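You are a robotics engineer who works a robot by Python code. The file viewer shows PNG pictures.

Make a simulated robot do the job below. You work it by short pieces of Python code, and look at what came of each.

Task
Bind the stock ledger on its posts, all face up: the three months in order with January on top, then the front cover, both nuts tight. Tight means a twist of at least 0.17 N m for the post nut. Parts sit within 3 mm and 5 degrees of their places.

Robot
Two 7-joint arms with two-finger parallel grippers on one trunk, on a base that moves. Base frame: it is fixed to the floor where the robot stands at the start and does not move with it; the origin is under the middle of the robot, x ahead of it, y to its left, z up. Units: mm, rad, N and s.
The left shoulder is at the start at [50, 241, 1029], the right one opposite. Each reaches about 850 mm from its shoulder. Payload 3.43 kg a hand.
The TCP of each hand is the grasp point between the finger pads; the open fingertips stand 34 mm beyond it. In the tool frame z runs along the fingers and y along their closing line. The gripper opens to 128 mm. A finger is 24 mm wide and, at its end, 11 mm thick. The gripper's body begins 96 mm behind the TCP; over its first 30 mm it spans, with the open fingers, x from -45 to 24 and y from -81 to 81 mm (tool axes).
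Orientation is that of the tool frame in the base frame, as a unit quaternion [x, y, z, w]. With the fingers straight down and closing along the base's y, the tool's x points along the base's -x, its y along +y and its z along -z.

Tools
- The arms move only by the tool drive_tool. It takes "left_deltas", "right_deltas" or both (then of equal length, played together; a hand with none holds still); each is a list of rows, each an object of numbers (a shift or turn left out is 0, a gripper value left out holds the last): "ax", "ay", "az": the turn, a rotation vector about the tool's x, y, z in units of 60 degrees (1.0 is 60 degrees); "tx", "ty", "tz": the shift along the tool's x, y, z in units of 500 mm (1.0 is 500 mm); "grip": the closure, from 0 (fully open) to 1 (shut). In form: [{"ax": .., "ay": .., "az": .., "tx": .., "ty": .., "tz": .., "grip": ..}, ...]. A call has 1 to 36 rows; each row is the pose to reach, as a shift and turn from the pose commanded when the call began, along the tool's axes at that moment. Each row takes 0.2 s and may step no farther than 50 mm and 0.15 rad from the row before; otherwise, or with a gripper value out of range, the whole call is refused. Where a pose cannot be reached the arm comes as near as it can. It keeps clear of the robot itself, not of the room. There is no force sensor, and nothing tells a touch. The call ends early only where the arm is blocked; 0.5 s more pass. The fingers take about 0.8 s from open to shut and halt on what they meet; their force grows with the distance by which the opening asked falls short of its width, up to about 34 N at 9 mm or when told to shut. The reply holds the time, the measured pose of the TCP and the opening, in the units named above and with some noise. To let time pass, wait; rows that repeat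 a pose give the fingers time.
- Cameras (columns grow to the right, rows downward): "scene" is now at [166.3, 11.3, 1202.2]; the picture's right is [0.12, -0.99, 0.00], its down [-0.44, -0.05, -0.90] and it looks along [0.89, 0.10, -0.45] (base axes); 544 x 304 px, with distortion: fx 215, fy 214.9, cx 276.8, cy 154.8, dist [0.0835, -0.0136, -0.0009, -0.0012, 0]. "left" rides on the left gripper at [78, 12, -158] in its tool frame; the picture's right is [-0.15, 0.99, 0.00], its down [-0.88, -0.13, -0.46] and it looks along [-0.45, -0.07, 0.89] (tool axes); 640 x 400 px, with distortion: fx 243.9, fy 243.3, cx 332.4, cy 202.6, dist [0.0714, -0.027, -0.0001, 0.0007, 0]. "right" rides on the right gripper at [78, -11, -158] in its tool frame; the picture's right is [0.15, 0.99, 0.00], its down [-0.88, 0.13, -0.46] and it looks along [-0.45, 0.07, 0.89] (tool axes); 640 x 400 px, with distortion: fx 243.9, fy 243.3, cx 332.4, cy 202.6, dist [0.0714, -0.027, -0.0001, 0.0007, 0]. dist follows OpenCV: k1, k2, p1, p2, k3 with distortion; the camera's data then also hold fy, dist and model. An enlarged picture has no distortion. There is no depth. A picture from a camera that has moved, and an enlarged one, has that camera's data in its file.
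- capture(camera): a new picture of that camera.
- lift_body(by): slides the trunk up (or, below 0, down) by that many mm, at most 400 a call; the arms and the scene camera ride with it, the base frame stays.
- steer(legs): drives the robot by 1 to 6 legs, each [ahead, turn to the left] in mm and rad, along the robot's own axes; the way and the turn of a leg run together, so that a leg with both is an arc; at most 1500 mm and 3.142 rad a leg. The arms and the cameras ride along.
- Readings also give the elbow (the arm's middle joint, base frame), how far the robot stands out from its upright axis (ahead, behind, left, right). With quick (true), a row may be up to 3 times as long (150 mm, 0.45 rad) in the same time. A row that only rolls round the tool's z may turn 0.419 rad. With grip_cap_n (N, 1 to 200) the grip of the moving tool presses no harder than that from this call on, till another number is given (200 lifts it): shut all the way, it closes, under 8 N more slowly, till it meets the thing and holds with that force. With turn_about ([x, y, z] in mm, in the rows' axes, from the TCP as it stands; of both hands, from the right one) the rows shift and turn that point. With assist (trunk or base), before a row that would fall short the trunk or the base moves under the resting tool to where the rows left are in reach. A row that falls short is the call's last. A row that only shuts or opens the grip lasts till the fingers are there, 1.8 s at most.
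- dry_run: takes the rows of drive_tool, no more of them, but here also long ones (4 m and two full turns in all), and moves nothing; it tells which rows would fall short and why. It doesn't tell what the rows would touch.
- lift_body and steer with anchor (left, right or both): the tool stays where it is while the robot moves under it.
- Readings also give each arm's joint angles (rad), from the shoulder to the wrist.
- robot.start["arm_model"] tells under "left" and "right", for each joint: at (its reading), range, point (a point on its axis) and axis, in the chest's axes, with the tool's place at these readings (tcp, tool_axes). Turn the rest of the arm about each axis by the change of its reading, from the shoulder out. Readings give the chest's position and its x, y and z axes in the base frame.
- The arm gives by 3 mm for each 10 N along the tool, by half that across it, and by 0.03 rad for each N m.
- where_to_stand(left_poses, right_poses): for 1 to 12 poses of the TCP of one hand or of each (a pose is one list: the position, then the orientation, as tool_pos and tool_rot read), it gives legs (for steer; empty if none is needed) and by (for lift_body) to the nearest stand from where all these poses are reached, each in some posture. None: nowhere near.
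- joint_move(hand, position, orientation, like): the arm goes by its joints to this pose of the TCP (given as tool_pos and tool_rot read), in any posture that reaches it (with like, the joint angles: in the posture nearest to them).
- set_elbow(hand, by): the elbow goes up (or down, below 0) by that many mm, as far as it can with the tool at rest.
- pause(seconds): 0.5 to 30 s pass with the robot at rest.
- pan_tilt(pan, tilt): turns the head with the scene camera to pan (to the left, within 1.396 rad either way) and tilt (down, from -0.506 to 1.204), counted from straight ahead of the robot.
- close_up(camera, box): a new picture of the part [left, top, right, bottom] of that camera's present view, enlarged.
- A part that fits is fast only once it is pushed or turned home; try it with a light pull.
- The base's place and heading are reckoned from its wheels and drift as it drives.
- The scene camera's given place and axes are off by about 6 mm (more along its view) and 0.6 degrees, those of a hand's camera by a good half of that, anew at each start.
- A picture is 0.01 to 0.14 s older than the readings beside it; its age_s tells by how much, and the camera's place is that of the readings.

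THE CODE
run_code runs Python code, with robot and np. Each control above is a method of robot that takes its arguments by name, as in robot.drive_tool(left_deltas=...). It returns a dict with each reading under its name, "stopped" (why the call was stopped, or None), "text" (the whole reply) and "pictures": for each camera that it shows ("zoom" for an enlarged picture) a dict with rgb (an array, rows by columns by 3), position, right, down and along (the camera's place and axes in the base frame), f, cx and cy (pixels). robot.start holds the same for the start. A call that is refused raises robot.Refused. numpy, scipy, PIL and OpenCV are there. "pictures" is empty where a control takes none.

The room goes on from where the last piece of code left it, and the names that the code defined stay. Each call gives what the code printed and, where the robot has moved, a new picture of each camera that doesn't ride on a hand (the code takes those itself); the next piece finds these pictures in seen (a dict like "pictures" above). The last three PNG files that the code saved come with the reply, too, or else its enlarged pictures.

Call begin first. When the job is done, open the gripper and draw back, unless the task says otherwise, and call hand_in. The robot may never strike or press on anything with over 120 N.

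Request:
begin()

```text
The code runs in /workdir/runs/start0.
clock: 0.0
left_tool_pos: [302.8, 525.5, 1062.3]
left_tool_rot: [0.0, 1.0, 0.0, 0.0]
left_grip_width: 127.6
left_joint angles: [2.419, -0.096, 1.609, 1.536, 0.728, 1.644, 1.688]
left_elbow: [255.8, 229.8, 1260.3]
right_tool_pos: [407.1, -167.6, 1045.5]
right_tool_rot: [0.0, 1.0, 0.0, -0.001]
right_grip_width: 128.0
right_joint angles: [2.019, 0.625, -1.34, 1.646, -1.131, 2.011, -1.977]
right_elbow: [283.8, -407.3, 1145.5]
trunk travel left (down, up): [-200.0, 201.0]
robot x, y, heading: [0.8, 0.2, -0.0]
stands out: [452.0, 280.0, 607.0, 474.0]
chest position: [0.0, -0.4, 1028.3]
chest axes: [[1.0, 0.0, 0.0], [0.0, 1.0, 0.0], [0.0, 0.0, 1.0]]
head pan, tilt: [0.117, 0.461]
at 0 s; pictures: scene
```

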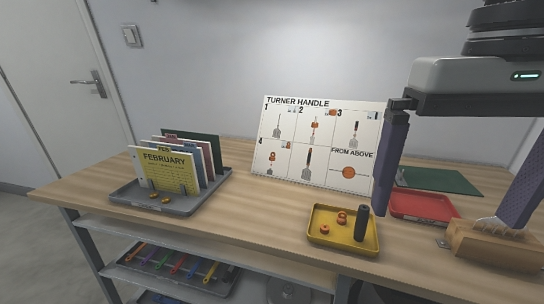

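```python
import json
from PIL import Image
print({k:(v if k not in('pictures',) else None) for k,v in robot.start.items()})
r=robot.close_up(camera='scene',box=[90,110,250,230])
print(r['text'])
Image.fromarray(r['pictures']['zoom']['rgb']).save('a.png')
r=robot.capture(camera='left');Image.fromarray(r['pictures']['left']['rgb']).save('l.png')
print(r['text'])
r=robot.capture(camera='right');Image.fromarray(r['pictures']['right']['rgb']).save('r.png')
print({k:v for k,v in r['pictures']['right'].items() if k!='rgb'})
```

```text
{'stopped': None, 'text': 'clock: 0.0\nleft_tool_pos: [302.8, 525.5, 1062.3]\nleft_tool_rot: [0.0, 1.0, 0.0, 0.0]\nleft_grip_width: 127.6\nleft_joint angles: [2.419, -0.096, 1.609, 1.536, 0.728, 1.644, 1.688]\nleft_elbow: [255.8, 229.8, 1260.3]\nright_tool_pos: [407.1, -167.6, 1045.5]\nright_tool_rot: [0.0, 1.0, 0.0, -0.001]\nright_grip_width: 128.0\nright_joint angles: [2.019, 0.625, -1.34, 1.646, -1.131, 2.011, -1.977]\nright_elbow: [283.8, -407.3, 1145.5]\ntrunk travel left (down, up): [-200.0, 201.0]\nrobot x, y, heading: [0.8, 0.2, -0.0]\nstands out: [452.0, 280.0, 607.0, 474.0]\nchest position: [0.0, -0.4, 1028.3]\nchest axes: [[1.0, 0.0, 0.0], [0.0, 1.0, 0.0], [0.0, 0.0, 1.0]]\nhead pan, tilt: [0.117, 0.461]', 'clock': 0.0, 'left_tool_pos': [302.8, 525.5, 1062.3], 'left_tool_rot': [0.0, 1.0, 0.0, 0.0], 'left_grip_width': 127.6, 'left_joint angles': [2.419, -0.096, 1.609, 1.536, 0.728, 1.644, 1.688], 'left_elbow': [255.8, 229.8, 1260.3], 'right_tool_pos': [407.1, -167.6, 1045.5], 'right_tool_rot': [0.0, 1.0, 0.0, -0.001], 'right_grip_width': 128.0, 'right_joint angles': [2.019, 0.625, -1.34, 1.646, -1.131, 2.011, -1.977], 'right_elbow': [283.8, -407.3, 1145.5], 'trunk travel left (down, up)': [-200.0, 201.0], 'robot x, y, heading': [0.8,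 0.2, -0.0], 'stands out': [452.0, 280.0, 607.0, 474.0], 'chest position': [0.0, -0.4, 1028.3], 'chest axes': [[1.0, 0.0, 0.0], [0.0, 1.0, 0.0], [0.0, 0.0, 1.0]], 'head pan, tilt': [0.117, 0.461], 'pictures': None, 'arm_model': {'left': {'at': [2.41938, -0.09687, 1.60972, 1.53624, 0.72763, 1.6434, 1.68704], 'range': [[-1.15192, 2.96706], [-0.40143, 2.56563], [-2.56563, 2.56563], [0.03491, 2.51327], [-2.86234, 2.86234], [-2.00713, 2.00713], [-3.00197, 3.00197]], 'point': [[50.0, 176.8, 0.0], [50.0, 241.2, 0.0], [111.2, 232.2, 69.5], [255.8, 231.1, 232.5], [280.0, 323.6, 254.3], [303.6, 525.7, 269.1], [303.6, 525.7, 214.1]], 'axis': [[0.0, -1.0, 0.0], [-0.7503, 0.0, 0.6611], [-0.658, 0.0966, -0.7468], [-0.7473, 0.0387, 0.6634], [-0.1157, -0.9906, -0.0725], [-0.9932, 0.116, 0.0001], [0.0001, 0.0, 1.0]], 'slides': [False, False, False, False, False, False, False], 'tcp': [303.6, 525.6, 33.1], 'tool_axes': [[-1.0, 0.0, 0.0001], [0.0, 1.0, 0.0], [-0.0001, 0.0, -1.0]]}, 'right': {'at': [2.0197, 0.62483, -1.34076, 1.64672, -1.13132, 2.00992, -1.97676], 'range': [[-1.15192, 2.96706], [-0.40143, 2.56563], [-2.56563, 2.56563], [0.03491, 2.51327], [-2.86234, 2.86234], [-2.00713, 2.00713], [-3.00197, 3.00197]], 'point': [[50.0, -176.7, 0.0], [50.0, -241.1, 0.0], [118.0, -295.6, 32.7], [284.8, -406.7, 118.2], [334.3, -337.3, 166.6], [407.3, -167.7, 253.3], [407.3, -167.7, 198.3]], 'axis': [[0.0, -1.0, 0.0], [0.434, 0.0, -0.9009], [0.7307, -0.585, 0.352], [-0.5427, -0.1849, 0.8193], [0.3576, 0.8317, 0.4246], [-0.9187, 0.3951, -0.0001], [-0.0002, -0.0006, -1.0]], 'slides': [False, False, False, False, False, False, False], 'tcp': [407.2, -167.8, 17.3], 'tool_axes': [[-1.0, 0.0002, 0.0002], [0.0002, 1.0, -0.0006], [-0.0002, -0.0006, -1.0]]}}}
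2.58 times; it has an f, cx and cy of its own
taken
{'position': array([ 330. , -178.6, 1204.3]), 'right': array([-0.1463,  0.9893, -0.0011]), 'down': array([0.8805, 0.1307, 0.4556]), 'along': array([ 0.4509,  0.0657, -0.8901]), 'f': 243.9, 'cx': 332.4, 'cy': 202.6, 'fy': 243.3, 'dist': array([ 0.0714, -0.027 , -0.0001,  0.0007,  0.    ]), 'model': 'radial', 'age_s': 0.036}
at 0 s; pictures: a.png, l.png, r.png
```

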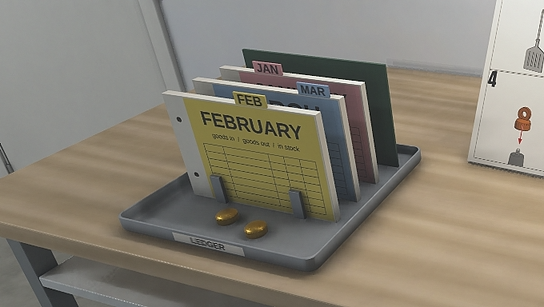

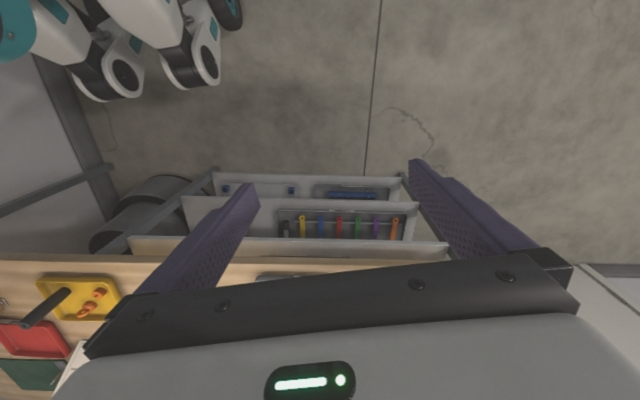

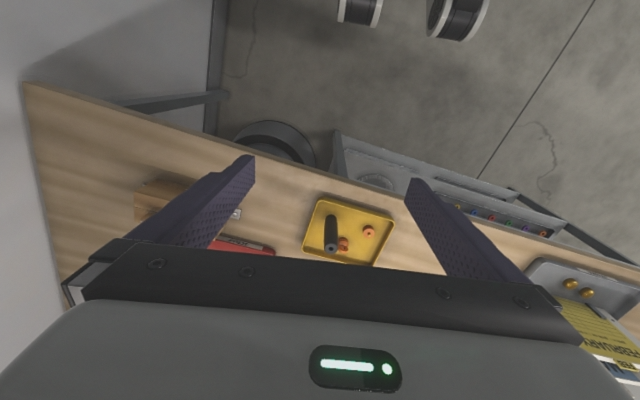

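```python
import cv2
from scipy.spatial.transform import Rotation as R
def save(p,name,scale=1):
    im=Image.fromarray(p['rgb'])
    if scale!=1: im=im.resize((int(im.width*scale),int(im.height*scale)),Image.LANCZOS)
    im.save(name)
r=robot.pan_tilt(pan=-0.5,tilt=0.5)
print(r['text'])
r=robot.capture(camera='scene');S1=r['pictures']['scene'];save(S1,'a.png',2)
print({k:v for k,v in S1.items() if k!='rgb'})
```

```text
clock: 1.4
left_tool_pos: [302.8, 525.5, 1062.3]
left_tool_rot: [0.0, 1.0, 0.0, 0.0]
left_grip_width: 127.6
left_joint angles: [2.419, -0.096, 1.609, 1.536, 0.728, 1.644, 1.688]
left_elbow: [255.8, 229.8, 1260.3]
right_tool_pos: [407.2, -167.6, 1045.5]
right_tool_rot: [0.0, 1.0, 0.0, -0.001]
right_grip_width: 128.0
right_joint angles: [2.019, 0.625, -1.34, 1.646, -1.131, 2.011, -1.977]
right_elbow: [283.8, -407.3, 1145.5]
trunk travel left (down, up): [-200.0, 201.0]
robot x, y, heading: [0.8, 0.2, -0.0]
stands out: [452.0, 280.0, 607.0, 474.0]
chest position: [0.0, -0.4, 1028.3]
chest axes: [[1.0, 0.0, 0.0], [0.0, 1.0, 0.0], [0.0, 0.0, 1.0]]
head pan, tilt: [-0.499, 0.497]
{'position': array([ 154.5,  -46. , 1198.7]), 'right': array([-0.478 , -0.8784,  0.    ]), 'down': array([-0.4196,  0.2283, -0.8785]), 'along': array([ 0.7717, -0.4199, -0.4777]), 'f': 215.0, 'cx': 276.8, 'cy': 154.8, 'fy': 214.9, 'dist': array([ 0.0835, -0.0136, -0.0009, -0.0012,  0.    ]), 'model': 'radial', 'age_s': 0.027}
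at 1 s; pictures: scene, a.png
```

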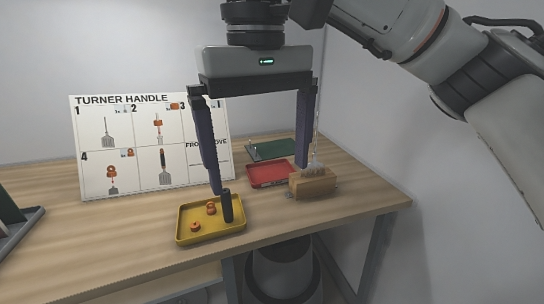

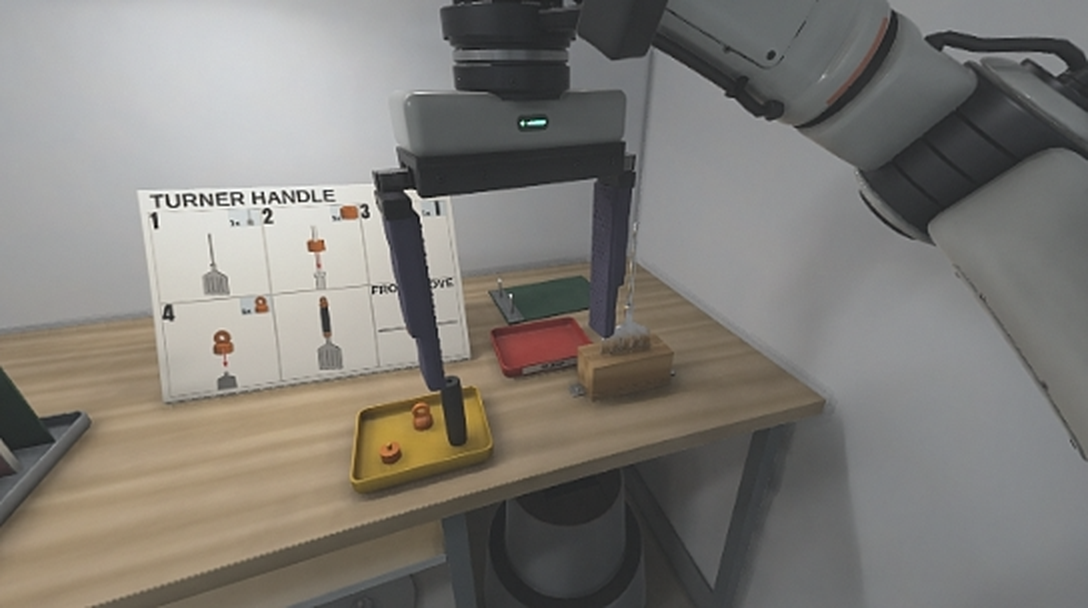

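```python
r=robot.close_up(camera='scene',box=[230,100,350,205]);Z1=r['pictures']['zoom'];save(Z1,'a.png',2)
print({k:v for k,v in Z1.items() if k!='rgb'})
r=robot.close_up(camera='scene',box=[235,125,305,170]);Z2=r['pictures']['zoom'];save(Z2,'b.png',2)
print({k:v for k,v in Z2.items() if k!='rgb'})
```

```text
{'position': array([ 154.5,  -46. , 1198.7]), 'right': array([-0.478 , -0.8784,  0.    ]), 'down': array([-0.4196,  0.2283, -0.8785]), 'along': array([ 0.7717, -0.4199, -0.4777]), 'f': 631.9, 'cx': 233.6, 'cy': 160.1, 'age_s': 0.027}
{'position': array([ 154.5,  -46. , 1198.7]), 'right': array([-0.478 , -0.8784,  0.    ]), 'down': array([-0.4196,  0.2283, -0.8785]), 'along': array([ 0.7717, -0.4199, -0.4777]), 'f': 1469.4, 'cx': 317.9, 'cy': 203.4, 'age_s': 0.027}
at 1 s; pictures: a.png, b.png
```

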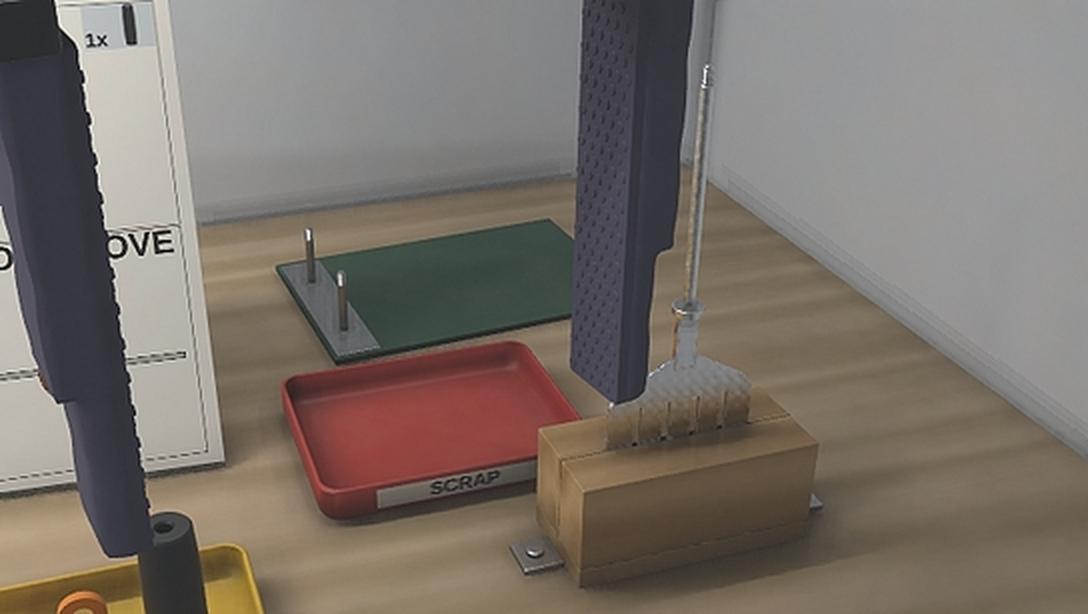

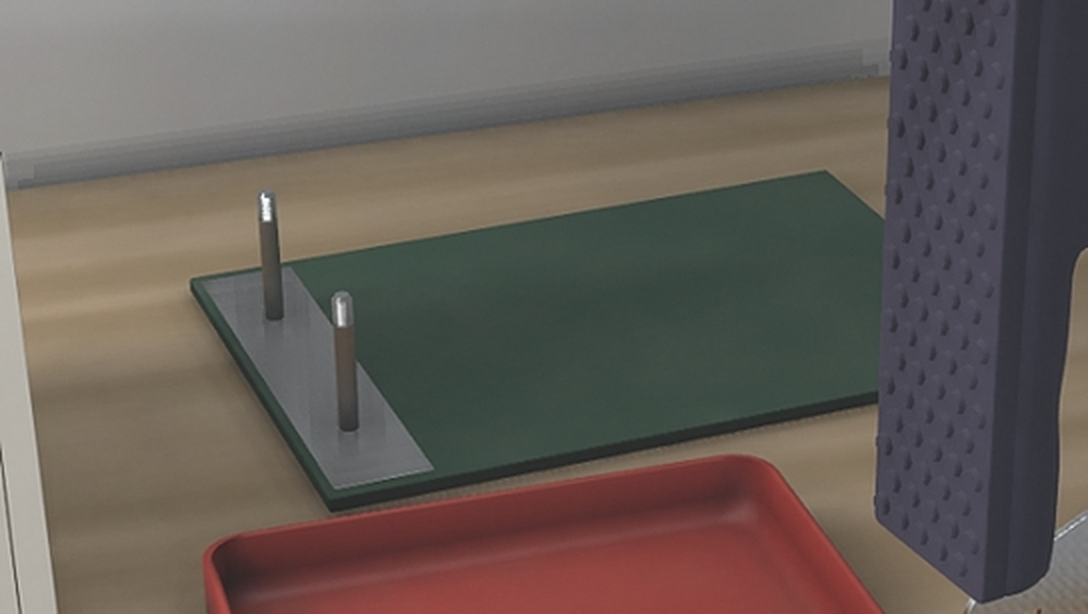

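```python
def ray(p,u,v):
    if 'dist' in p and p['dist'] is not None:
        K=np.array([[p['f'],0,p['cx']],[0,p.get('fy',p['f']),p['cy']],[0,0,1]])
        x,y=cv2.undistortPointsIter(np.array([[[u,v]]],float),K,np.array(p['dist'],float),None,None,(3,100,1e-10))[0,0]
    else:
        x,y=(u-p['cx'])/p['f'],(v-p['cy'])/p['f']
    d=np.array(p['along'])+x*np.array(p['right'])+y*np.array(p['down'])
    return np.array(p['position'],float),d/np.linalg.norm(d)
def onz(p,u,v,z):
    o,d=ray(p,u,v);return o+d*(z-o[2])/d[2]
def tri(*obs):
    A=np.zeros((3,3));b=np.zeros(3);rs=[]
    for p,u,v in obs:
        o,d=ray(p,u,v);M=np.eye(3)-np.outer(d,d);A+=M;b+=M@o;rs.append((o,M))
    X=np.linalg.solve(A,b)
    return X,[round(float(np.linalg.norm(M@(X-o))),2) for o,M in rs]
def proj(p,X):
    X=np.atleast_2d(np.array(X,float))-np.array(p['position'])
    c=np.stack([X@p['right'],X@p['down'],X@p['along']],1)
    x,y=c[:,0]/c[:,2],c[:,1]/c[:,2]
    if 'dist' in p and p['dist'] is not None:
        k1,k2,p1,p2,k3=p['dist'];r2=x*x+y*y;k=1+k1*r2+k2*r2*r2+k3*r2**3
        x,y=x*k+2*p1*x*y+p2*(r2+2*x*x),y*k+p1*(r2+2*y*y)+2*p2*x*y
    return np.stack([p['f']*x+p['cx'],p.get('fy',p['f'])*y+p['cy']],1)
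np.set_printoptions(precision=2,suppress=True,linewidth=150)
R0=robot.capture(camera='right')['pictures']['right']
S0=robot.start['pictures']['scene']
print(tri((S1,195,225),(R0,369,232),(S0,324,228)))
print(tri((S0,153,194),(R0,571,284)))
print(tri((S0,166,199),(R0,588,293)))
print(tri((S1,412,201.5),(R0,24,83)))
```

```text
(array([603.68, -59.92, 777.78]), [3.82, 1.51, 2.38])
(array([716.5 , 489.68, 739.51]), [15.11, 15.11])
(array([648.22, 396.03, 810.96]), [12.22, 12.22])
(array([ 419.32, -667.46,  749.03]), [3.94, 3.94])
at 1 s; pictures: none, as the robot has not moved
```

```python
print(tri((S0,153,194),(R0,588,293)))
print(tri((S0,166,199),(R0,571,284)))
zt=762
for n,(p,u,v) in dict(tabFR=(S1,412,201.5),tabFL=(S0,27,193),tabBR=(S1,319,129),backBL=(Z2,191/2,288/2),backFL=(Z2,332/2,510/2),backBR=(Z2,826/2,174/2),post1=(Z2,275/2,318/2),post2=(Z2,348/2,428/2),
  scrapFL=(Z1,335/2,520/2),scrapBR=(Z1,525/2,360/2),blockFL=(Z1,583/2,586/2),blockFR=(Z1,810/2,535/2),cardR=(S1,235,180),cardL=(S1,82,201),trayFL=(S0,108,199),trayFR=(S0,188,217),trayBR=(S0,232,172)).items():
    print(n,onz(p,u,v,zt))
```

```text
(array([695.9 , 474.15, 772.23]), [0.48, 0.48])
(array([674.3 , 418.02, 773.81]), [0.1, 0.1])
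tabFR [ 412.07 -643.88  762.  ]
tabFL [678.86 873.34 762.  ]
tabBR [1007.95 -771.23  762.  ]
backBL [1004.83 -338.5   762.  ]
backFL [ 846.95 -321.71  762.  ]
backBR [ 982.73 -575.5   762.  ]
post1 [ 970.55 -354.74  762.  ]
post2 [ 890.23 -345.74  762.  ]
scrapFL [ 689.49 -252.75  762.  ]
scrapBR [ 791.04 -437.35  762.  ]
blockFL [ 576.16 -344.21  762.  ]
blockFR [ 552.   -477.37  762.  ]
cardR [ 767.96 -214.03  762.  ]
cardL [882.63 205.35 762.  ]
trayFL [672.32 605.36 762.  ]
trayFR [617.21 320.86 762.  ]
trayBR [873.5  272.62 762.  ]
at 1 s; pictures: none, as the robot has not moved
```

```python
def look(pan,tilt,name=None,scale=2):
    robot.pan_tilt(pan=pan,tilt=tilt)
    p=robot.capture(camera='scene')['pictures']['scene']
    if name: save(p,name,scale)
    return p
S2=look(-0.3,1.1,'a.png')
S3=look(-1.3,0.7,'b.png')
S4=look(0.7,0.8,'c.png')
print(tri((S1,318,111),(S0,540,100)) if False else '')
o,d=ray(Z1,354,33)
for x in (560,580,600,620): print(o+d*(x-o[0])/d[0])
```

```text
[ 560.   -381.62 1039.16]
[ 580.   -398.17 1031.29]
[ 600.   -414.73 1023.42]
[ 620.   -431.28 1015.55]
at 7 s; pictures: scene, a.png, b.png, c.png
```

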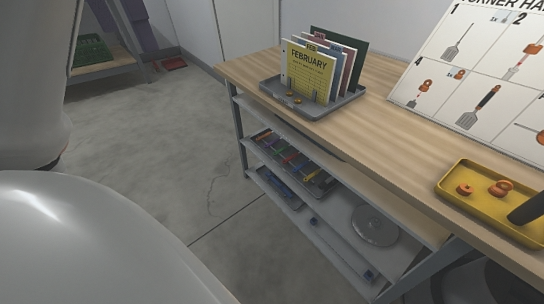

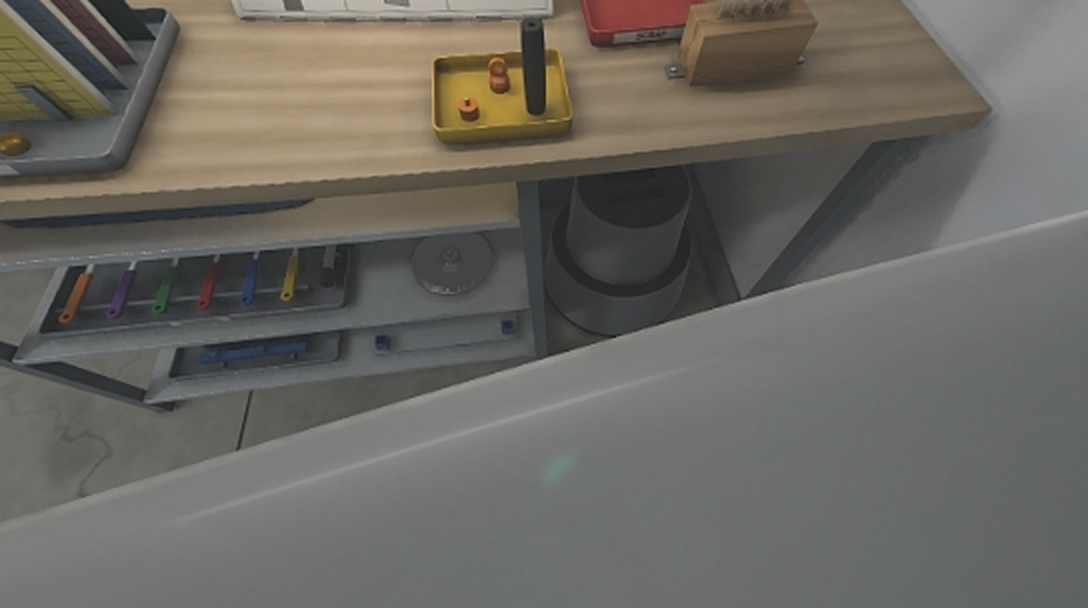

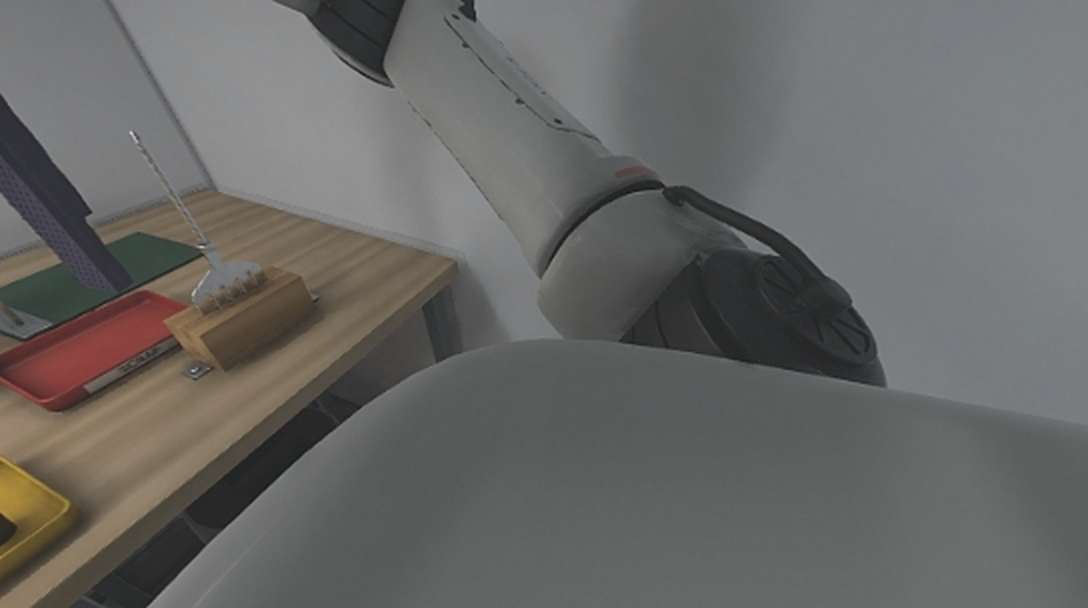

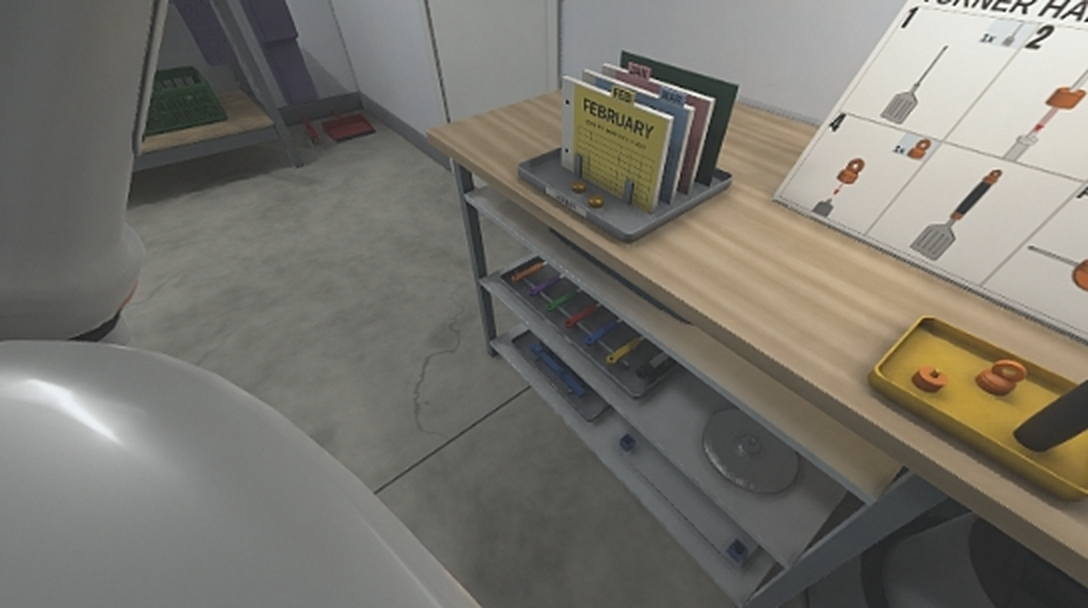

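```python
L0=robot.capture(camera='left')['pictures']['left']
save(L0,'l.png',2);save(R0,'r.png',2)
for u,v in [(205,85),(105,100),(235,25)]: print('L',onz(L0,u,v,50))
for u,v in [(358,25),(458,40)]: print('R',onz(R0,u,v,50))
print('leg',onz(S2,270,179,0),onz(S2,85,205,0),onz(S4,246,178,0))
print('edge',[onz(S2,u/2,v/2,762) for u,v in [(0,203),(500,168),(990,108)]])
for h in ('left','right'):
  for z in (830,):
    pose=[970,-355,z,0,1,0,0]
    print(h,robot.where_to_stand(**{h+'_poses':[pose,[890,-346,z,0,1,0,0]]})['text'])
```

```text
L [187.    -3.81  50.  ]
L [ 187.49 -445.26   50.  ]
L [  7.85 190.57  50.  ]
R [ 151.08 -108.62   50.  ]
R [145.31 281.93  50.  ]
leg [ 555.2  -109.63    0.  ] [703.81 825.82   0.  ] [703.16 808.61   0.  ]
edge [array([608.54, 435.5 , 762.  ]), array([520.94, -72.3 , 762.  ]), array([ 425.36, -661.88,  762.  ])]
left legs: [[0.0, -0.927], [375.0, 0.0], [0.0, -0.12]]
by: 0.0
right legs: [[0.0, -0.785], [318.2, 0.0], [0.0, 1.833]]
by: 0.0
at 7 s; pictures: scene, l.png, r.png
```

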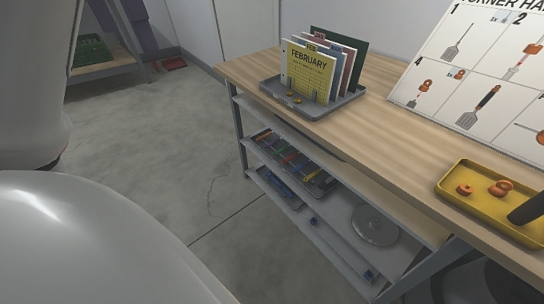

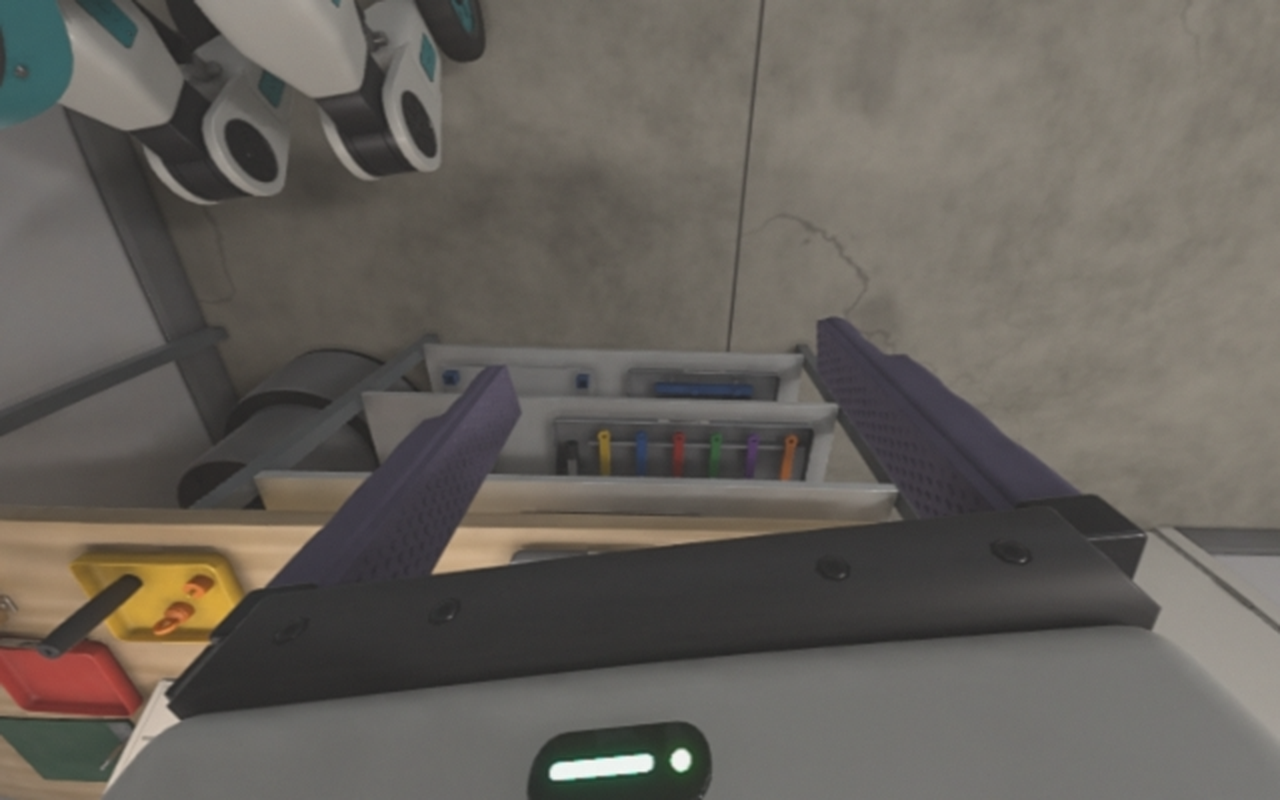

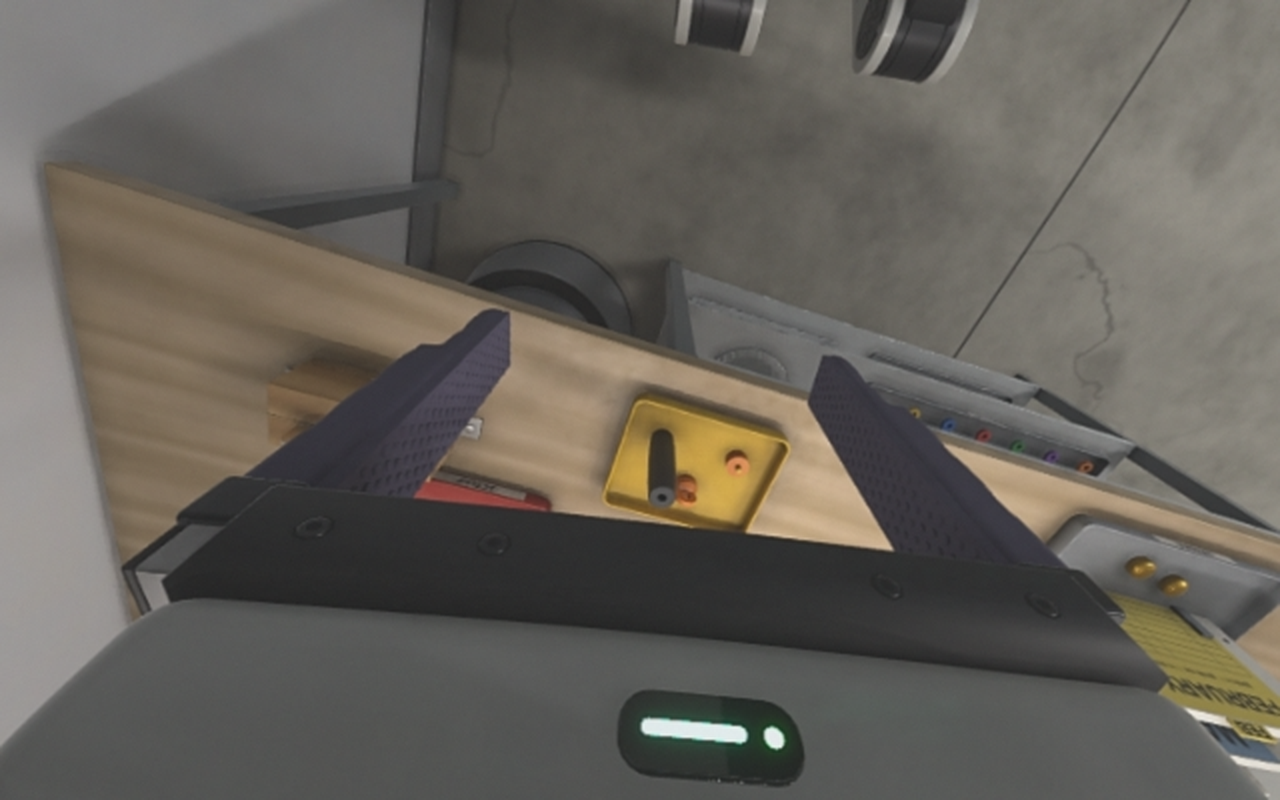

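```python
r=robot.lift_body(by=170);print(r['text'])
S5=look(-0.45,0.6,'a.png')
r=robot.close_up(camera='scene',box=[235,125,335,182]);Z3=r['pictures']['zoom'];save(Z3,'b.png',2)
```

```text
clock: 9.5
left_tool_pos: [303.8, 526.6, 1232.5]
left_tool_rot: [0.0, 1.0, 0.0, 0.0]
left_grip_width: 127.6
left_joint angles: [2.419, -0.096, 1.611, 1.536, 0.728, 1.642, 1.688]
left_elbow: [256.5, 232.0, 1429.8]
right_tool_pos: [407.4, -168.1, 1216.1]
right_tool_rot: [0.0, 1.0, 0.0, -0.001]
right_grip_width: 128.0
right_joint angles: [2.018, 0.625, -1.339, 1.648, -1.133, 2.011, -1.976]
right_elbow: [283.4, -406.6, 1314.0]
trunk travel left (down, up): [-370.0, 31.0]
robot x, y, heading: [0.8, 0.2, -0.0]
stands out: [452.0, 280.0, 607.0, 474.0]
chest position: [-0.4, 0.4, 1199.6]
chest axes: [[1.0, 0.0, -0.0001], [0.0, 1.0, 0.0], [0.0001, 0.0, 1.0]]
head pan, tilt: [0.7, 0.798]
at 11 s; pictures: scene, a.png, b.png
```

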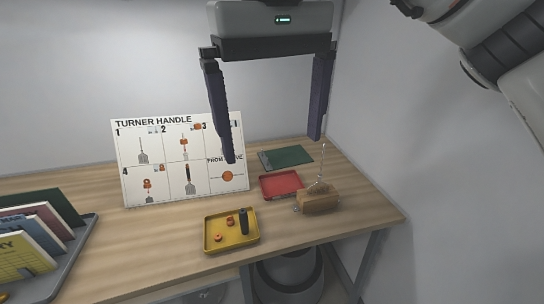

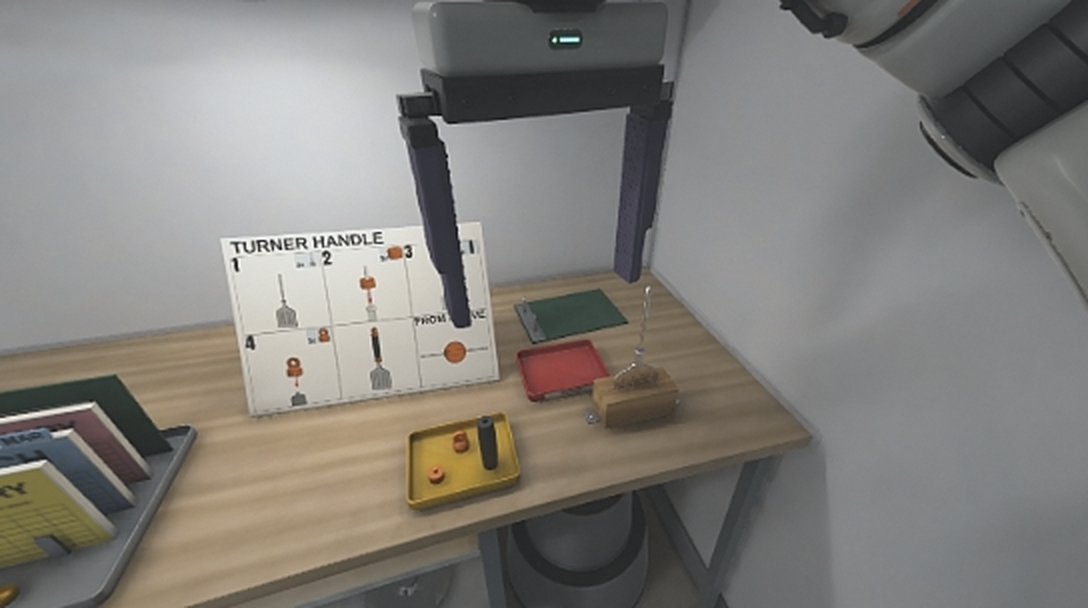

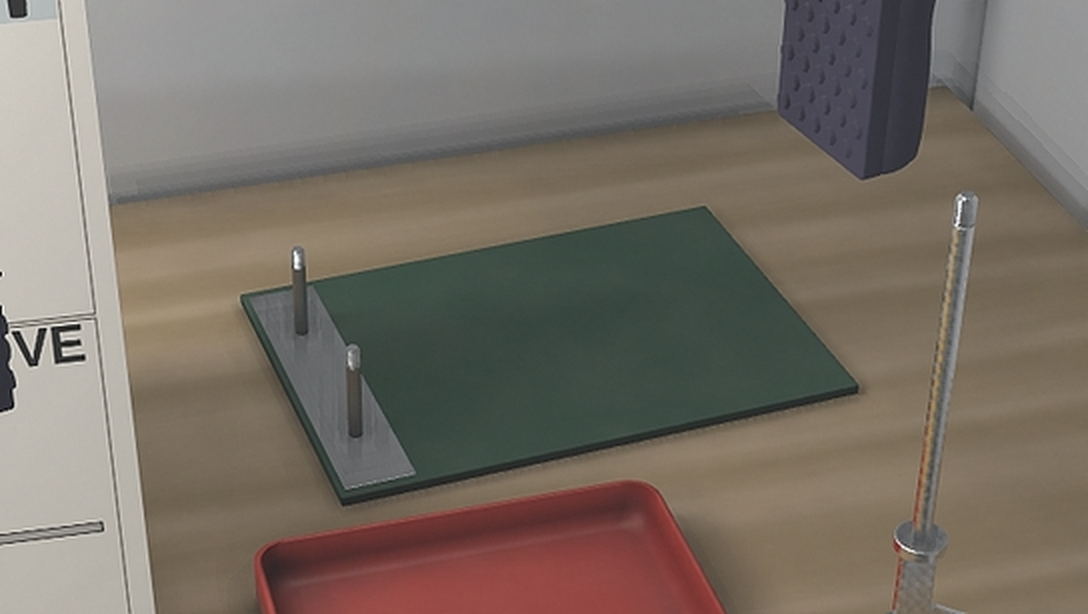

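```python
from scipy.optimize import least_squares
from scipy.spatial.transform import Slerp
ST={}
def upd(r):
    for k,v in r.items():
        if k not in('pictures','text'): ST[k]=v
    if r.get('stopped'): print('STOPPED:',r['stopped'])
    return r
def rd(): return upd(robot.pause(seconds=0.5))
def pose(h): return np.array(ST[h+'_tool_pos'],float),R.from_quat(ST[h+'_tool_rot']).as_matrix()
def qj(h): return np.array(ST[h+'_joint angles'])
def status(*hs):
    for h in hs or ('left','right'):
        p,M=pose(h);print(h,p,'z',M[:,2].round(3).tolist(),'y',M[:,1].round(3).tolist(),'w',ST[h+'_grip_width'],'q',qj(h),'elb',ST[h+'_elbow'])
    print('base',ST['robot x, y, heading'],'chest',ST['chest position'],'out',ST['stands out'])
AM=robot.start['arm_model']
def fkc(h,q):
    m=AM[h];Rm=np.eye(3);t=np.zeros(3);pts=[];axs=[]
    for i in range(7):
        p=np.array(m['point'][i]);a=np.array(m['axis'][i]);a=a/np.linalg.norm(a)
        pts.append(Rm@p+t);axs.append(Rm@a)
        th=q[i]-m['at'][i];K=np.array([[0,-a[2],a[1]],[a[2],0,-a[0]],[-a[1],a[0],0]])
        Ri=np.eye(3)+np.sin(th)*K+(1-np.cos(th))*K@K
        t=Rm@(p-Ri@p)+t;Rm=Rm@Ri
    return Rm@np.array(m['tcp'])+t,Rm@np.array(m['tool_axes']).T,np.array(pts),np.array(axs)
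def Rz(a): return R.from_rotvec([0,0,a]).as_matrix()
def chest(): return np.array(ST['chest position'],float),np.array(ST['chest axes'],float).T
def fk(h,q,ch=None):
    c,C=ch or chest();p,M,pts,ax=fkc(h,q);return c+C@p,C@M,c+pts@C.T
def ik(h,p,M,q0,ch=None,margin=0.08,it=60):
    c,C=ch or chest();pc=C.T@(np.array(p)-c);Mc=C.T@M
    rg=np.array(AM[h]['range']);lo=rg[:,0]+margin;hi=rg[:,1]-margin
    q=np.clip(np.array(q0,float),lo,hi)
    for k in range(it):
        pp,MM,pts,ax=fkc(h,q)
        e=np.r_[(pc-pp)/300,R.from_matrix(Mc@MM.T).as_rotvec()]
        if np.linalg.norm(e)<1e-3: return q,0.
        J=np.vstack([np.cross(ax,pp-pts).T/300,ax.T])
        free=np.ones(7,bool)
        for _ in range(3):
            Jf=J*free;dq=Jf.T@np.linalg.solve(Jf@Jf.T+1e-3*np.eye(6),e)
            bad=((q<=lo+1e-9)&(dq<0))|((q>=hi-1e-9)&(dq>0))
            if not bad.any():break
            free&=~bad
        dq*=min(1,0.4/max(1e-9,np.abs(dq).max()));q=np.clip(q+dq,lo,hi)
    return q,float(np.linalg.norm(e))
def iks(h,p,M,ch=None,n=30,margin=0.08,seed=0):
    rng=np.random.default_rng(seed);rg=np.array(AM[h]['range']);out=[]
    for i in range(n):
        q,e=ik(h,p,M,rng.uniform(rg[:,0],rg[:,1]),ch,margin)
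        if e<2e-3: out.append(q)
    return out
def jm(h,q):
    rg=np.array(AM[h]['range']);return float(np.min(np.minimum(q-rg[:,0],rg[:,1]-q)))
def frame(z,y):
    z=np.array(z,float);z/=np.linalg.norm(z);y=np.array(y,float);y=y-z*(y@z);y/=np.linalg.norm(y)
    return np.stack([np.cross(y,z),y,z],1)
rd();status()
for h in('left','right'): print(fk(h,qj(h))[0])
print('post far top',tri((Z2,267/2,192/2),(Z3,298/2,247/2)))
print('post far bot',tri((Z2,275/2,318/2),(Z3,302/2,332/2)))
print('post near top',tri((Z2,342/2,293/2),(Z3,352/2,346/2)))
print('post near bot',tri((Z2,348/2,428/2),(Z3,356/2,435/2)))
print('FL',tri((Z2,332/2,511/2),(Z3,345/2,504/2)))
print('BR',tri((Z2,826/2,171/2),(Z3,706/2,207/2)))
print('rod',tri((Z1,354,33),(Z3,966/2,193/2)))
print('card TL',tri((S1,69,95.5),(S5,110,119)),'TR',tri((S1,226,91),(S5,241,111.5)),'BR',tri((S1,235,180),(S5,250,190)))
```

```text
left [ 303.3  526.4 1231.6] z [0.0, 0.0, -1.0] y [0.0, 1.0, 0.0] w 127.6 q [ 2.42 -0.1   1.61  1.54  0.73  1.64  1.69] elb [256.5, 232.0, 1429.8]
right [ 407.6 -167.4 1215.8] z [-0.002, 0.0, -1.0] y [0.0, 1.0, 0.0] w 128.0 q [ 2.02  0.62 -1.34  1.65 -1.13  2.01 -1.98] elb [283.4, -406.6, 1314.0]
base [0.8, 0.2, -0.0] chest [-0.5, 0.4, 1199.7] out [452.0, 280.0, 607.0, 474.0]
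[ 303.4  526.3 1232.3]
[ 406.27 -167.41 1217.08]
post far top (array([ 943.99, -345.12,  820.11]), [0.32, 0.32])
post far bot (array([ 940.65, -343.82,  777.95]), [0.37, 0.37])
post near top (array([ 860.66, -334.32,  823.77]), [0.23, 0.23])
post near bot (array([ 857.71, -333.19,  781.19]), [0.65, 0.65])
FL (array([ 824.86, -313.71,  775.47]), [0.76, 0.76])
BR (array([ 953.83, -557.84,  778.22]), [0.72, 0.72])
rod (array([ 582.21, -400.81, 1030.28]), [0.62, 0.62])
card TL (array([1009.85,  160.89, 1035.17]), [0.54, 0.54]) TR (array([ 891.15, -250.36, 1037.56]), [2.01, 2.01]) BR (array([ 753.88, -212.04,  771.83]), [1.81, 1.81])
at 12 s; pictures: scene
```

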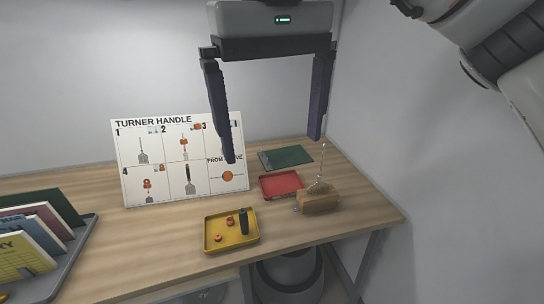

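```python
def rows_to(p0,M0,wps,grip=None,step=25,astep=0.1):
    rows=[];pa,Ma=p0,M0
    for (pb,Mb) in wps:
        pb=np.array(pb,float)
        rv=R.from_matrix(Ma.T@Mb).as_rotvec()
        n=max(1,int(np.ceil(max(np.linalg.norm(pb-pa)/step,np.linalg.norm(rv)/astep))))
        for i in range(1,n+1):
            rows.append((pa+(pb-pa)*i/n,Ma@R.from_rotvec(rv*i/n).as_matrix()))
        pa,Ma=pb,Mb
    return rows
def mkrow(p0,M0,p,M,grip=None):
    t=M0.T@(p-p0)/500;a=R.from_matrix(M0.T@M).as_rotvec()/(np.pi/3)
    d=dict(tx=float(t[0]),ty=float(t[1]),tz=float(t[2]),ax=float(a[0]),ay=float(a[1]),az=float(a[2]))
    if grip is not None:d['grip']=float(grip)
    return d
CMD={}
def sync(*hs):
    for h in hs or('left','right'): CMD[h]=pose(h)
def path(h,wps,grip=None,step=25,astep=0.1,dry=False,**kw):
    p0,M0=CMD[h];rows=rows_to(p0,M0,wps,step=step,astep=astep)
    if dry:
        print(robot.dry_run(**{h+'_deltas':[mkrow(p0,M0,p,M) for p,M in rows[:36]]})['text']);return
    ok=True
    while rows:
        ch,rows=rows[:30],rows[30:]
        r=upd(robot.drive_tool(**{h+'_deltas':[mkrow(p0,M0,p,M,grip) for p,M in ch]},**kw))
        p0,M0=ch[-1];CMD[h]=(p0,M0)
        pm,Mm=pose(h);e=np.linalg.norm(pm-p0);ea=np.linalg.norm(R.from_matrix(Mm.T@M0).as_rotvec())
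        if r.get('stopped') or e>8 or ea>0.08:
            print('!! off by',(pm-p0),round(ea,3),r['text'][:300]);sync(h);ok=False;break
    return ok
def move(h,p=None,M=None,**kw):
    return path(h,[(CMD[h][0] if p is None else np.array(p,float),CMD[h][1] if M is None else M)],**kw)
def rel(h,d,**kw): return move(h,CMD[h][0]+np.array(d,float),**kw)
def grip(h,w,**kw):
    g=float(np.clip(1-w/128,0,1))
    upd(robot.drive_tool(**{h+'_deltas':[{'grip':g},{'grip':g},{'grip':g}]},**kw));return ST[h+'_grip_width']
def jmove(h,p,M,like=None):
    kw={} if like is None else dict(like=[float(x) for x in like])
    r=upd(robot.joint_move(hand=h,position=[float(x) for x in p],orientation=[float(x) for x in R.from_matrix(M).as_quat()],**kw))
    CMD[h]=(np.array(p,float),M);print('err',pose(h)[0]-p);return r
def steer(legs,**kw):
    r=upd(robot.steer(legs=[[float(a),float(b)] for a,b in legs],**kw));sync();return r
def lift(by,**kw):
    r=upd(robot.lift_body(by=float(by),**kw));sync();return r
def cap(c,name=None,scale=1):
    p=robot.capture(camera=c)['pictures'][c]
    if name: save(p,name,scale)
    return p
def zoom(c,box,name=None,scale=1):
    p=robot.close_up(camera=c,box=[int(round(b)) for b in box])['pictures']['zoom']
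    if name: save(p,name,scale)
    return p
def zoomat(c,X,w,name=None,scale=1):
    p=cap(c);u,v=proj(p,X)[0];H,W=p['rgb'].shape[:2];hh=w*H/W
    u=np.clip(u,w/2,W-w/2);v=np.clip(v,hh/2,H-hh/2)
    return zoom(c,[u-w/2,v-hh/2,u+w/2,v+hh/2],name,scale)
TH=np.radians(-9.5);RT=Rz(TH);OT=RT@np.array([520.,0,0])
def T(d,Y,z): return OT+RT@np.array([d,Y,0.])+np.array([0,0,z])
def toT(p): return RT.T@(np.array(p,float)-OT)
def TV(*v): return RT@np.array(v,float)
r=steer([[0,TH],[190,0]]);status()
S6=look(-0.3,0.75,'a.png')
```

```text
left [ 576.3  435.  1232.2] z [0.002, -0.0, -1.0] y [0.167, 0.986, 0.0] w 127.6 q [ 2.42 -0.1   1.61  1.53  0.73  1.64  1.69] elb [479.3, 154.0, 1431.5]
right [ 560.2 -265.4 1216.3] z [0.0, 0.0, -1.0] y [0.167, 0.986, 0.0] w 128.0 q [ 2.02  0.62 -1.34  1.65 -1.13  2.01 -1.98] elb [398.3, -480.1, 1316.3]
base [190.1, -32.3, -0.17] chest [187.8, -29.9, 1198.4] out [453.0, 280.0, 607.0, 474.0]
at 15 s; pictures: scene, a.png
```

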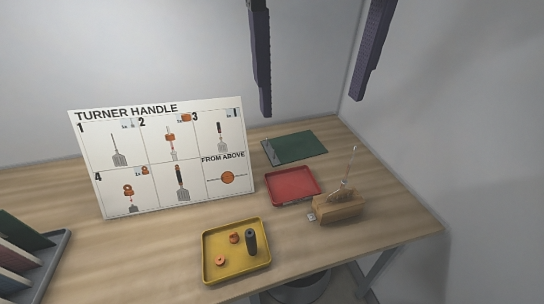

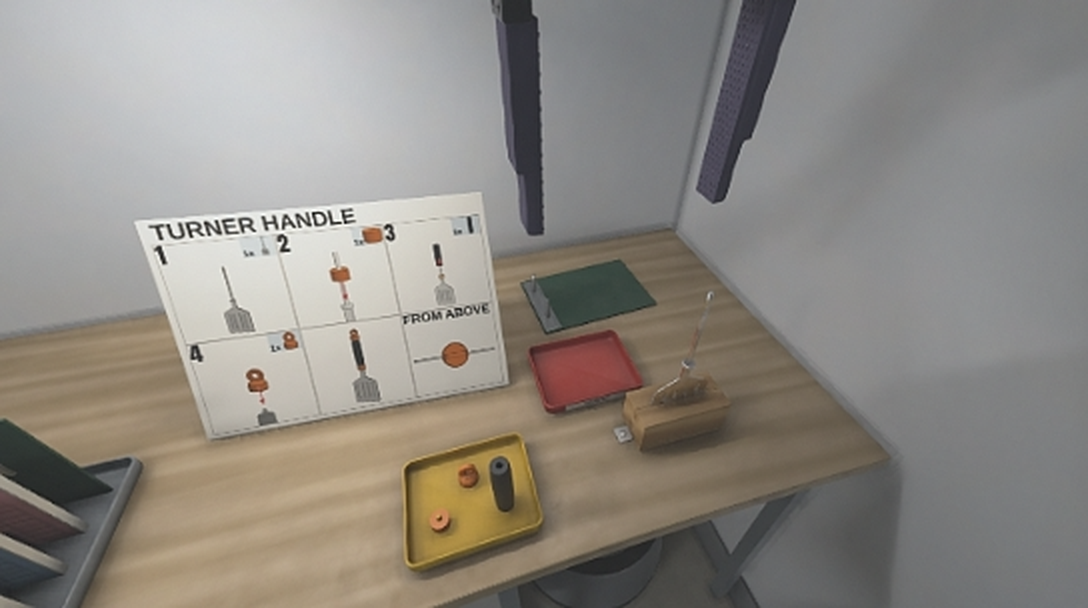

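```python
ZT=768.
for n,(u,v) in dict(FR=(890,455),BR=(672,229),edge=(440,605),cardBL=(209,437),cardBR=(510,386),cBL=(521,285),cFL=(547,333),cFR=(656,301),cBR=(619,261),blkFL=(642,450),blkFR=(724,428),ytFL=(410,572),ytFR=(542,530),rackBR=(140,470)).items():
    print(n,toT(onz(S6,u/2,v/2,ZT)))
for n,(u,v) in dict(sBL=(528,350),sBR=(618,331),sFR=(645,380),sFL=(545,408),yBL=(402,466),yBR=(523,433)).items():
    print(n,toT(onz(S6,u/2,v/2,ZT+20)))
for n,o in dict(rod=[(S6,355,146.5),(S5,324,143.5),(Z1,354,33)],cTL=[(S6,67.5,110.5),(S5,110,119),(S1,69,95.5)],cTR=[(S6,240.5,96),(S5,241,111.5),(S1,226,91)],handle=[(S6,250,232.5),(S5,243.5,210),(S1,226,190.5)]).items():
    X,e=tri(*o);print(n,toT(X),e)
```

```text
FR [ -11.96 -571.38  768.  ]
BR [ 601.16 -574.7   768.  ]
edge [ -6.93  51.28 768.  ]
cardBL [305.67 339.76 768.  ]
cardBR [258.97 -88.99 768.  ]
cBL [ 506.03 -170.63  768.  ]
cFL [ 356.35 -182.13  768.  ]
cFR [ 375.85 -416.13  768.  ]
cBR [ 521.23 -400.04  768.  ]
blkFL [  91.08 -245.42  768.  ]
blkFR [  88.15 -378.46  768.  ]
ytFL [ 36.05  81.06 768.  ]
ytFR [ 31.2  -77.38 768.  ]
rackBR [278.69 409.82 768.  ]
sBL [ 308.9  -133.76  788.  ]
sBR [ 304.27 -300.14  788.  ]
sFR [ 190.38 -296.86  788.  ]
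sFL [ 187.72 -128.15  788.  ]
yBL [159.61  80.94 788.  ]
yBR [156.91 -85.81 788.  ]
rod [ 116.38 -297.53 1031.95] [2.19, 1.18, 1.23]
cTL [ 456.64  327.55 1032.94] [1.63, 1.41, 0.89]
cTR [ 414.44 -101.33 1033.88] [1.49, 2.89, 2.17]
handle [ 74.06 -41.09 874.18] [0.45, 0.38, 0.72]
at 15 s; pictures: none, as the robot has not moved
```

```python
def boxd(P,c,hs,Rm=None):
    Q=P-np.array(c,float)
    if Rm is not None:Q=Q@Rm
    q=np.abs(Q)-np.array(hs,float)
    return np.linalg.norm(np.maximum(q,0),axis=1)+np.minimum(q.max(1),0)
cBL,cBR,cTL=np.array([306,340,768.]),np.array([259,-89,768.]),np.array([457,328,1034.])
ey=(cBL-cBR)/np.linalg.norm(cBL-cBR);ez=(cTL-cBL);ez-=ey*(ez@ey);hc=np.linalg.norm(ez);ez/=hc
OBS={'wallR':lambda P:P[:,1]+580,'wallB':lambda P:600-P[:,0],
 'table':lambda P:boxd(P,(295,180,ZT-20),(305,770,20)),
 'rod':lambda P:boxd(P,(116,-300,900),(8,12,134)),
 'block':lambda P:np.minimum(boxd(P,(118,-312,802),(32,70,36)),boxd(P,(118,-308,850),(8,42,45))),
 'card':lambda P:boxd(P,(cBL+cBR)/2+ez*hc/2,(6,218,hc/2),np.stack([np.cross(ey,ez),ey,ez],1)),
 'cardback':lambda P:boxd(P,(420,120,860),(70,200,92)),
 'handle':lambda P:boxd(P,(74,-41,822),(14,14,54)),
 'ytray':lambda P:boxd(P,(96,0,780),(66,86,12)),
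 'scrap':lambda P:boxd(P,(248,-215,780),(62,87,12)),
 'rack':lambda P:np.minimum(boxd(P,(155,555,780),(130,150,12)),boxd(P,(180,560,860),(85,120,90)))}
def body(h,q,ch=None,w=128):
    p,M,pts=fk(h,q,ch);out=[]
    def seg(a,b,r,n,nm):
        for s in np.linspace(0,1,n):out.append((a+(b-a)*s,r,nm))
    seg(pts[1],pts[3],68,6,'upper');seg(pts[3],pts[5],60,7,'fore');seg(pts[5],p-M[:,2]*160,48,3,'wrist')
    sy=1 if h=='left' else -1
    out.append((p+M@[78,12*sy,-165],32,'cam'))
    for y in np.linspace(-75,75,5):
        for x in(-39,18):
            for z in(-102,-150):out.append((p+M@[x,y,z],6,'body'))
    for s in(-1,1):
        for x in(-7,7):
            for z in(29,0,-40):out.append((p+M@[x,s*(w/2+6),z],6,'finger'))
    return np.array([o[0] for o in out]),np.array([o[1] for o in out],float),[o[2] for o in out]
def clear(h,q,ch=None,w=128,skip=(),top=3):
    P,r,nm=body(h,q,ch,w);P=(P-OT)@RT;res=[]
    for k,f in OBS.items():
        if k in skip:continue
        d=f(P)-r;i=int(np.argmin(d));res.append((round(float(d[i])),k,nm[i]))
    return sorted(res)[:top]
def tdir(pitch,yaw):  # pitch below the horizontal, yaw left of table-inward, degrees
    a,b=np.radians(pitch),np.radians(yaw);return TV(np.cos(a)*np.cos(b),np.cos(a)*np.sin(b),-np.sin(a))
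def ori(pitch,yaw,roll=0): # roll 0: camera on top / far side
    b=np.radians(yaw);return frame(tdir(pitch,yaw),TV(np.sin(b),-np.cos(b),0))@Rz(np.radians(roll))
def cands(h,p,M,ch=None,n=30,w=128,skip=(),show=6):
    L=[]
    for q in iks(h,p,M,ch,n):
        c=clear(h,q,ch,w,skip);L.append((min(c[0][0],60)/100+min(jm(h,q),0.5),q,c))
    L.sort(key=lambda x:-x[0])
    for s,q,c in L[:show]:print(q,round(jm(h,q),2),c,'elb',toT(fk(h,q,ch)[2][3]).round())
    return [l[1] for l in L]
print(clear('right',qj('right')),clear('left',qj('left')))
M=ori(55,0);print(M)
Q=cands('right',T(300,-290,1080),M,show=10)
```

```text
[(106, 'wallR', 'upper'), (157, 'rod', 'finger'), (288, 'block', 'finger')] [(271, 'rack', 'finger'), (429, 'table', 'finger'), (459, 'cardback', 'finger')]
[[ 0.81 -0.17  0.57]
 [-0.14 -0.99 -0.09]
 [ 0.57  0.   -0.82]]
[ 1.1   0.63 -0.57  1.6   0.77 -1.7  -2.67] 0.3 [(98, 'wallR', 'upper'), (99, 'rod', 'fore'), (135, 'card', 'finger')] elb [ -44. -414. 1096.]
[-0.94  2.36  0.89  1.6  -1.57  0.9   0.81] 0.2 [(65, 'wallR', 'upper'), (131, 'rod', 'body'), (135, 'card', 'finger')] elb [ -87. -447. 1325.]
[ 1.    0.46 -0.34  1.6  -2.58  1.82  0.32] 0.19 [(69, 'rod', 'fore'), (135, 'card', 'finger'), (140, 'wallR', 'upper')] elb [ -34. -372. 1063.]
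[-0.9   2.39  0.83  1.6  -1.54  0.86  0.81] 0.18 [(70, 'wallR', 'upper'), (131, 'rod', 'body'), (135, 'card', 'finger')] elb [ -88. -442. 1334.]
[-0.89  2.39  0.81  1.6   1.61 -0.86 -2.33] 0.17 [(71, 'wallR', 'upper'), (131, 'rod', 'body'), (135, 'card', 'finger')] elb [ -88. -441. 1336.]
[-0.86  2.42  0.75  1.6  -1.49  0.82  0.81] 0.15 [(77, 'wallR', 'upper'), (131, 'rod', 'body'), (135, 'card', 'finger')] elb [ -89. -435. 1345.]
[-1.    2.33  0.98  1.6  -1.62  0.95  0.81] 0.15 [(59, 'wallR', 'upper'), (131, 'rod', 'body'), (135, 'card', 'finger')] elb [ -85. -453. 1312.]
[ 2.3   0.7  -2.43  1.6  -1.46  0.79  0.8 ] 0.14 [(81, 'wallR', 'upper'), (131, 'rod', 'body'), (135, 'card', 'finger')] elb [ -89. -431. 1351.]
[ 1.04 -0.26  0.43  1.6   2.73  1.88 -0.45] 0.13 [(78, 'rod', 'fore'), (135, 'card', 'finger'), (158, 'block', 'upper')] elb [ -11. -171. 1060.]
[ 1.05 -0.27  0.46  1.6  -0.44 -1.87  2.67] 0.13 [(82, 'rod', 'fore'), (135, 'card', 'finger'), (161, 'handle', 'upper')] elb [ -11. -165. 1063.]
at 15 s; pictures: none, as the robot has not moved
```

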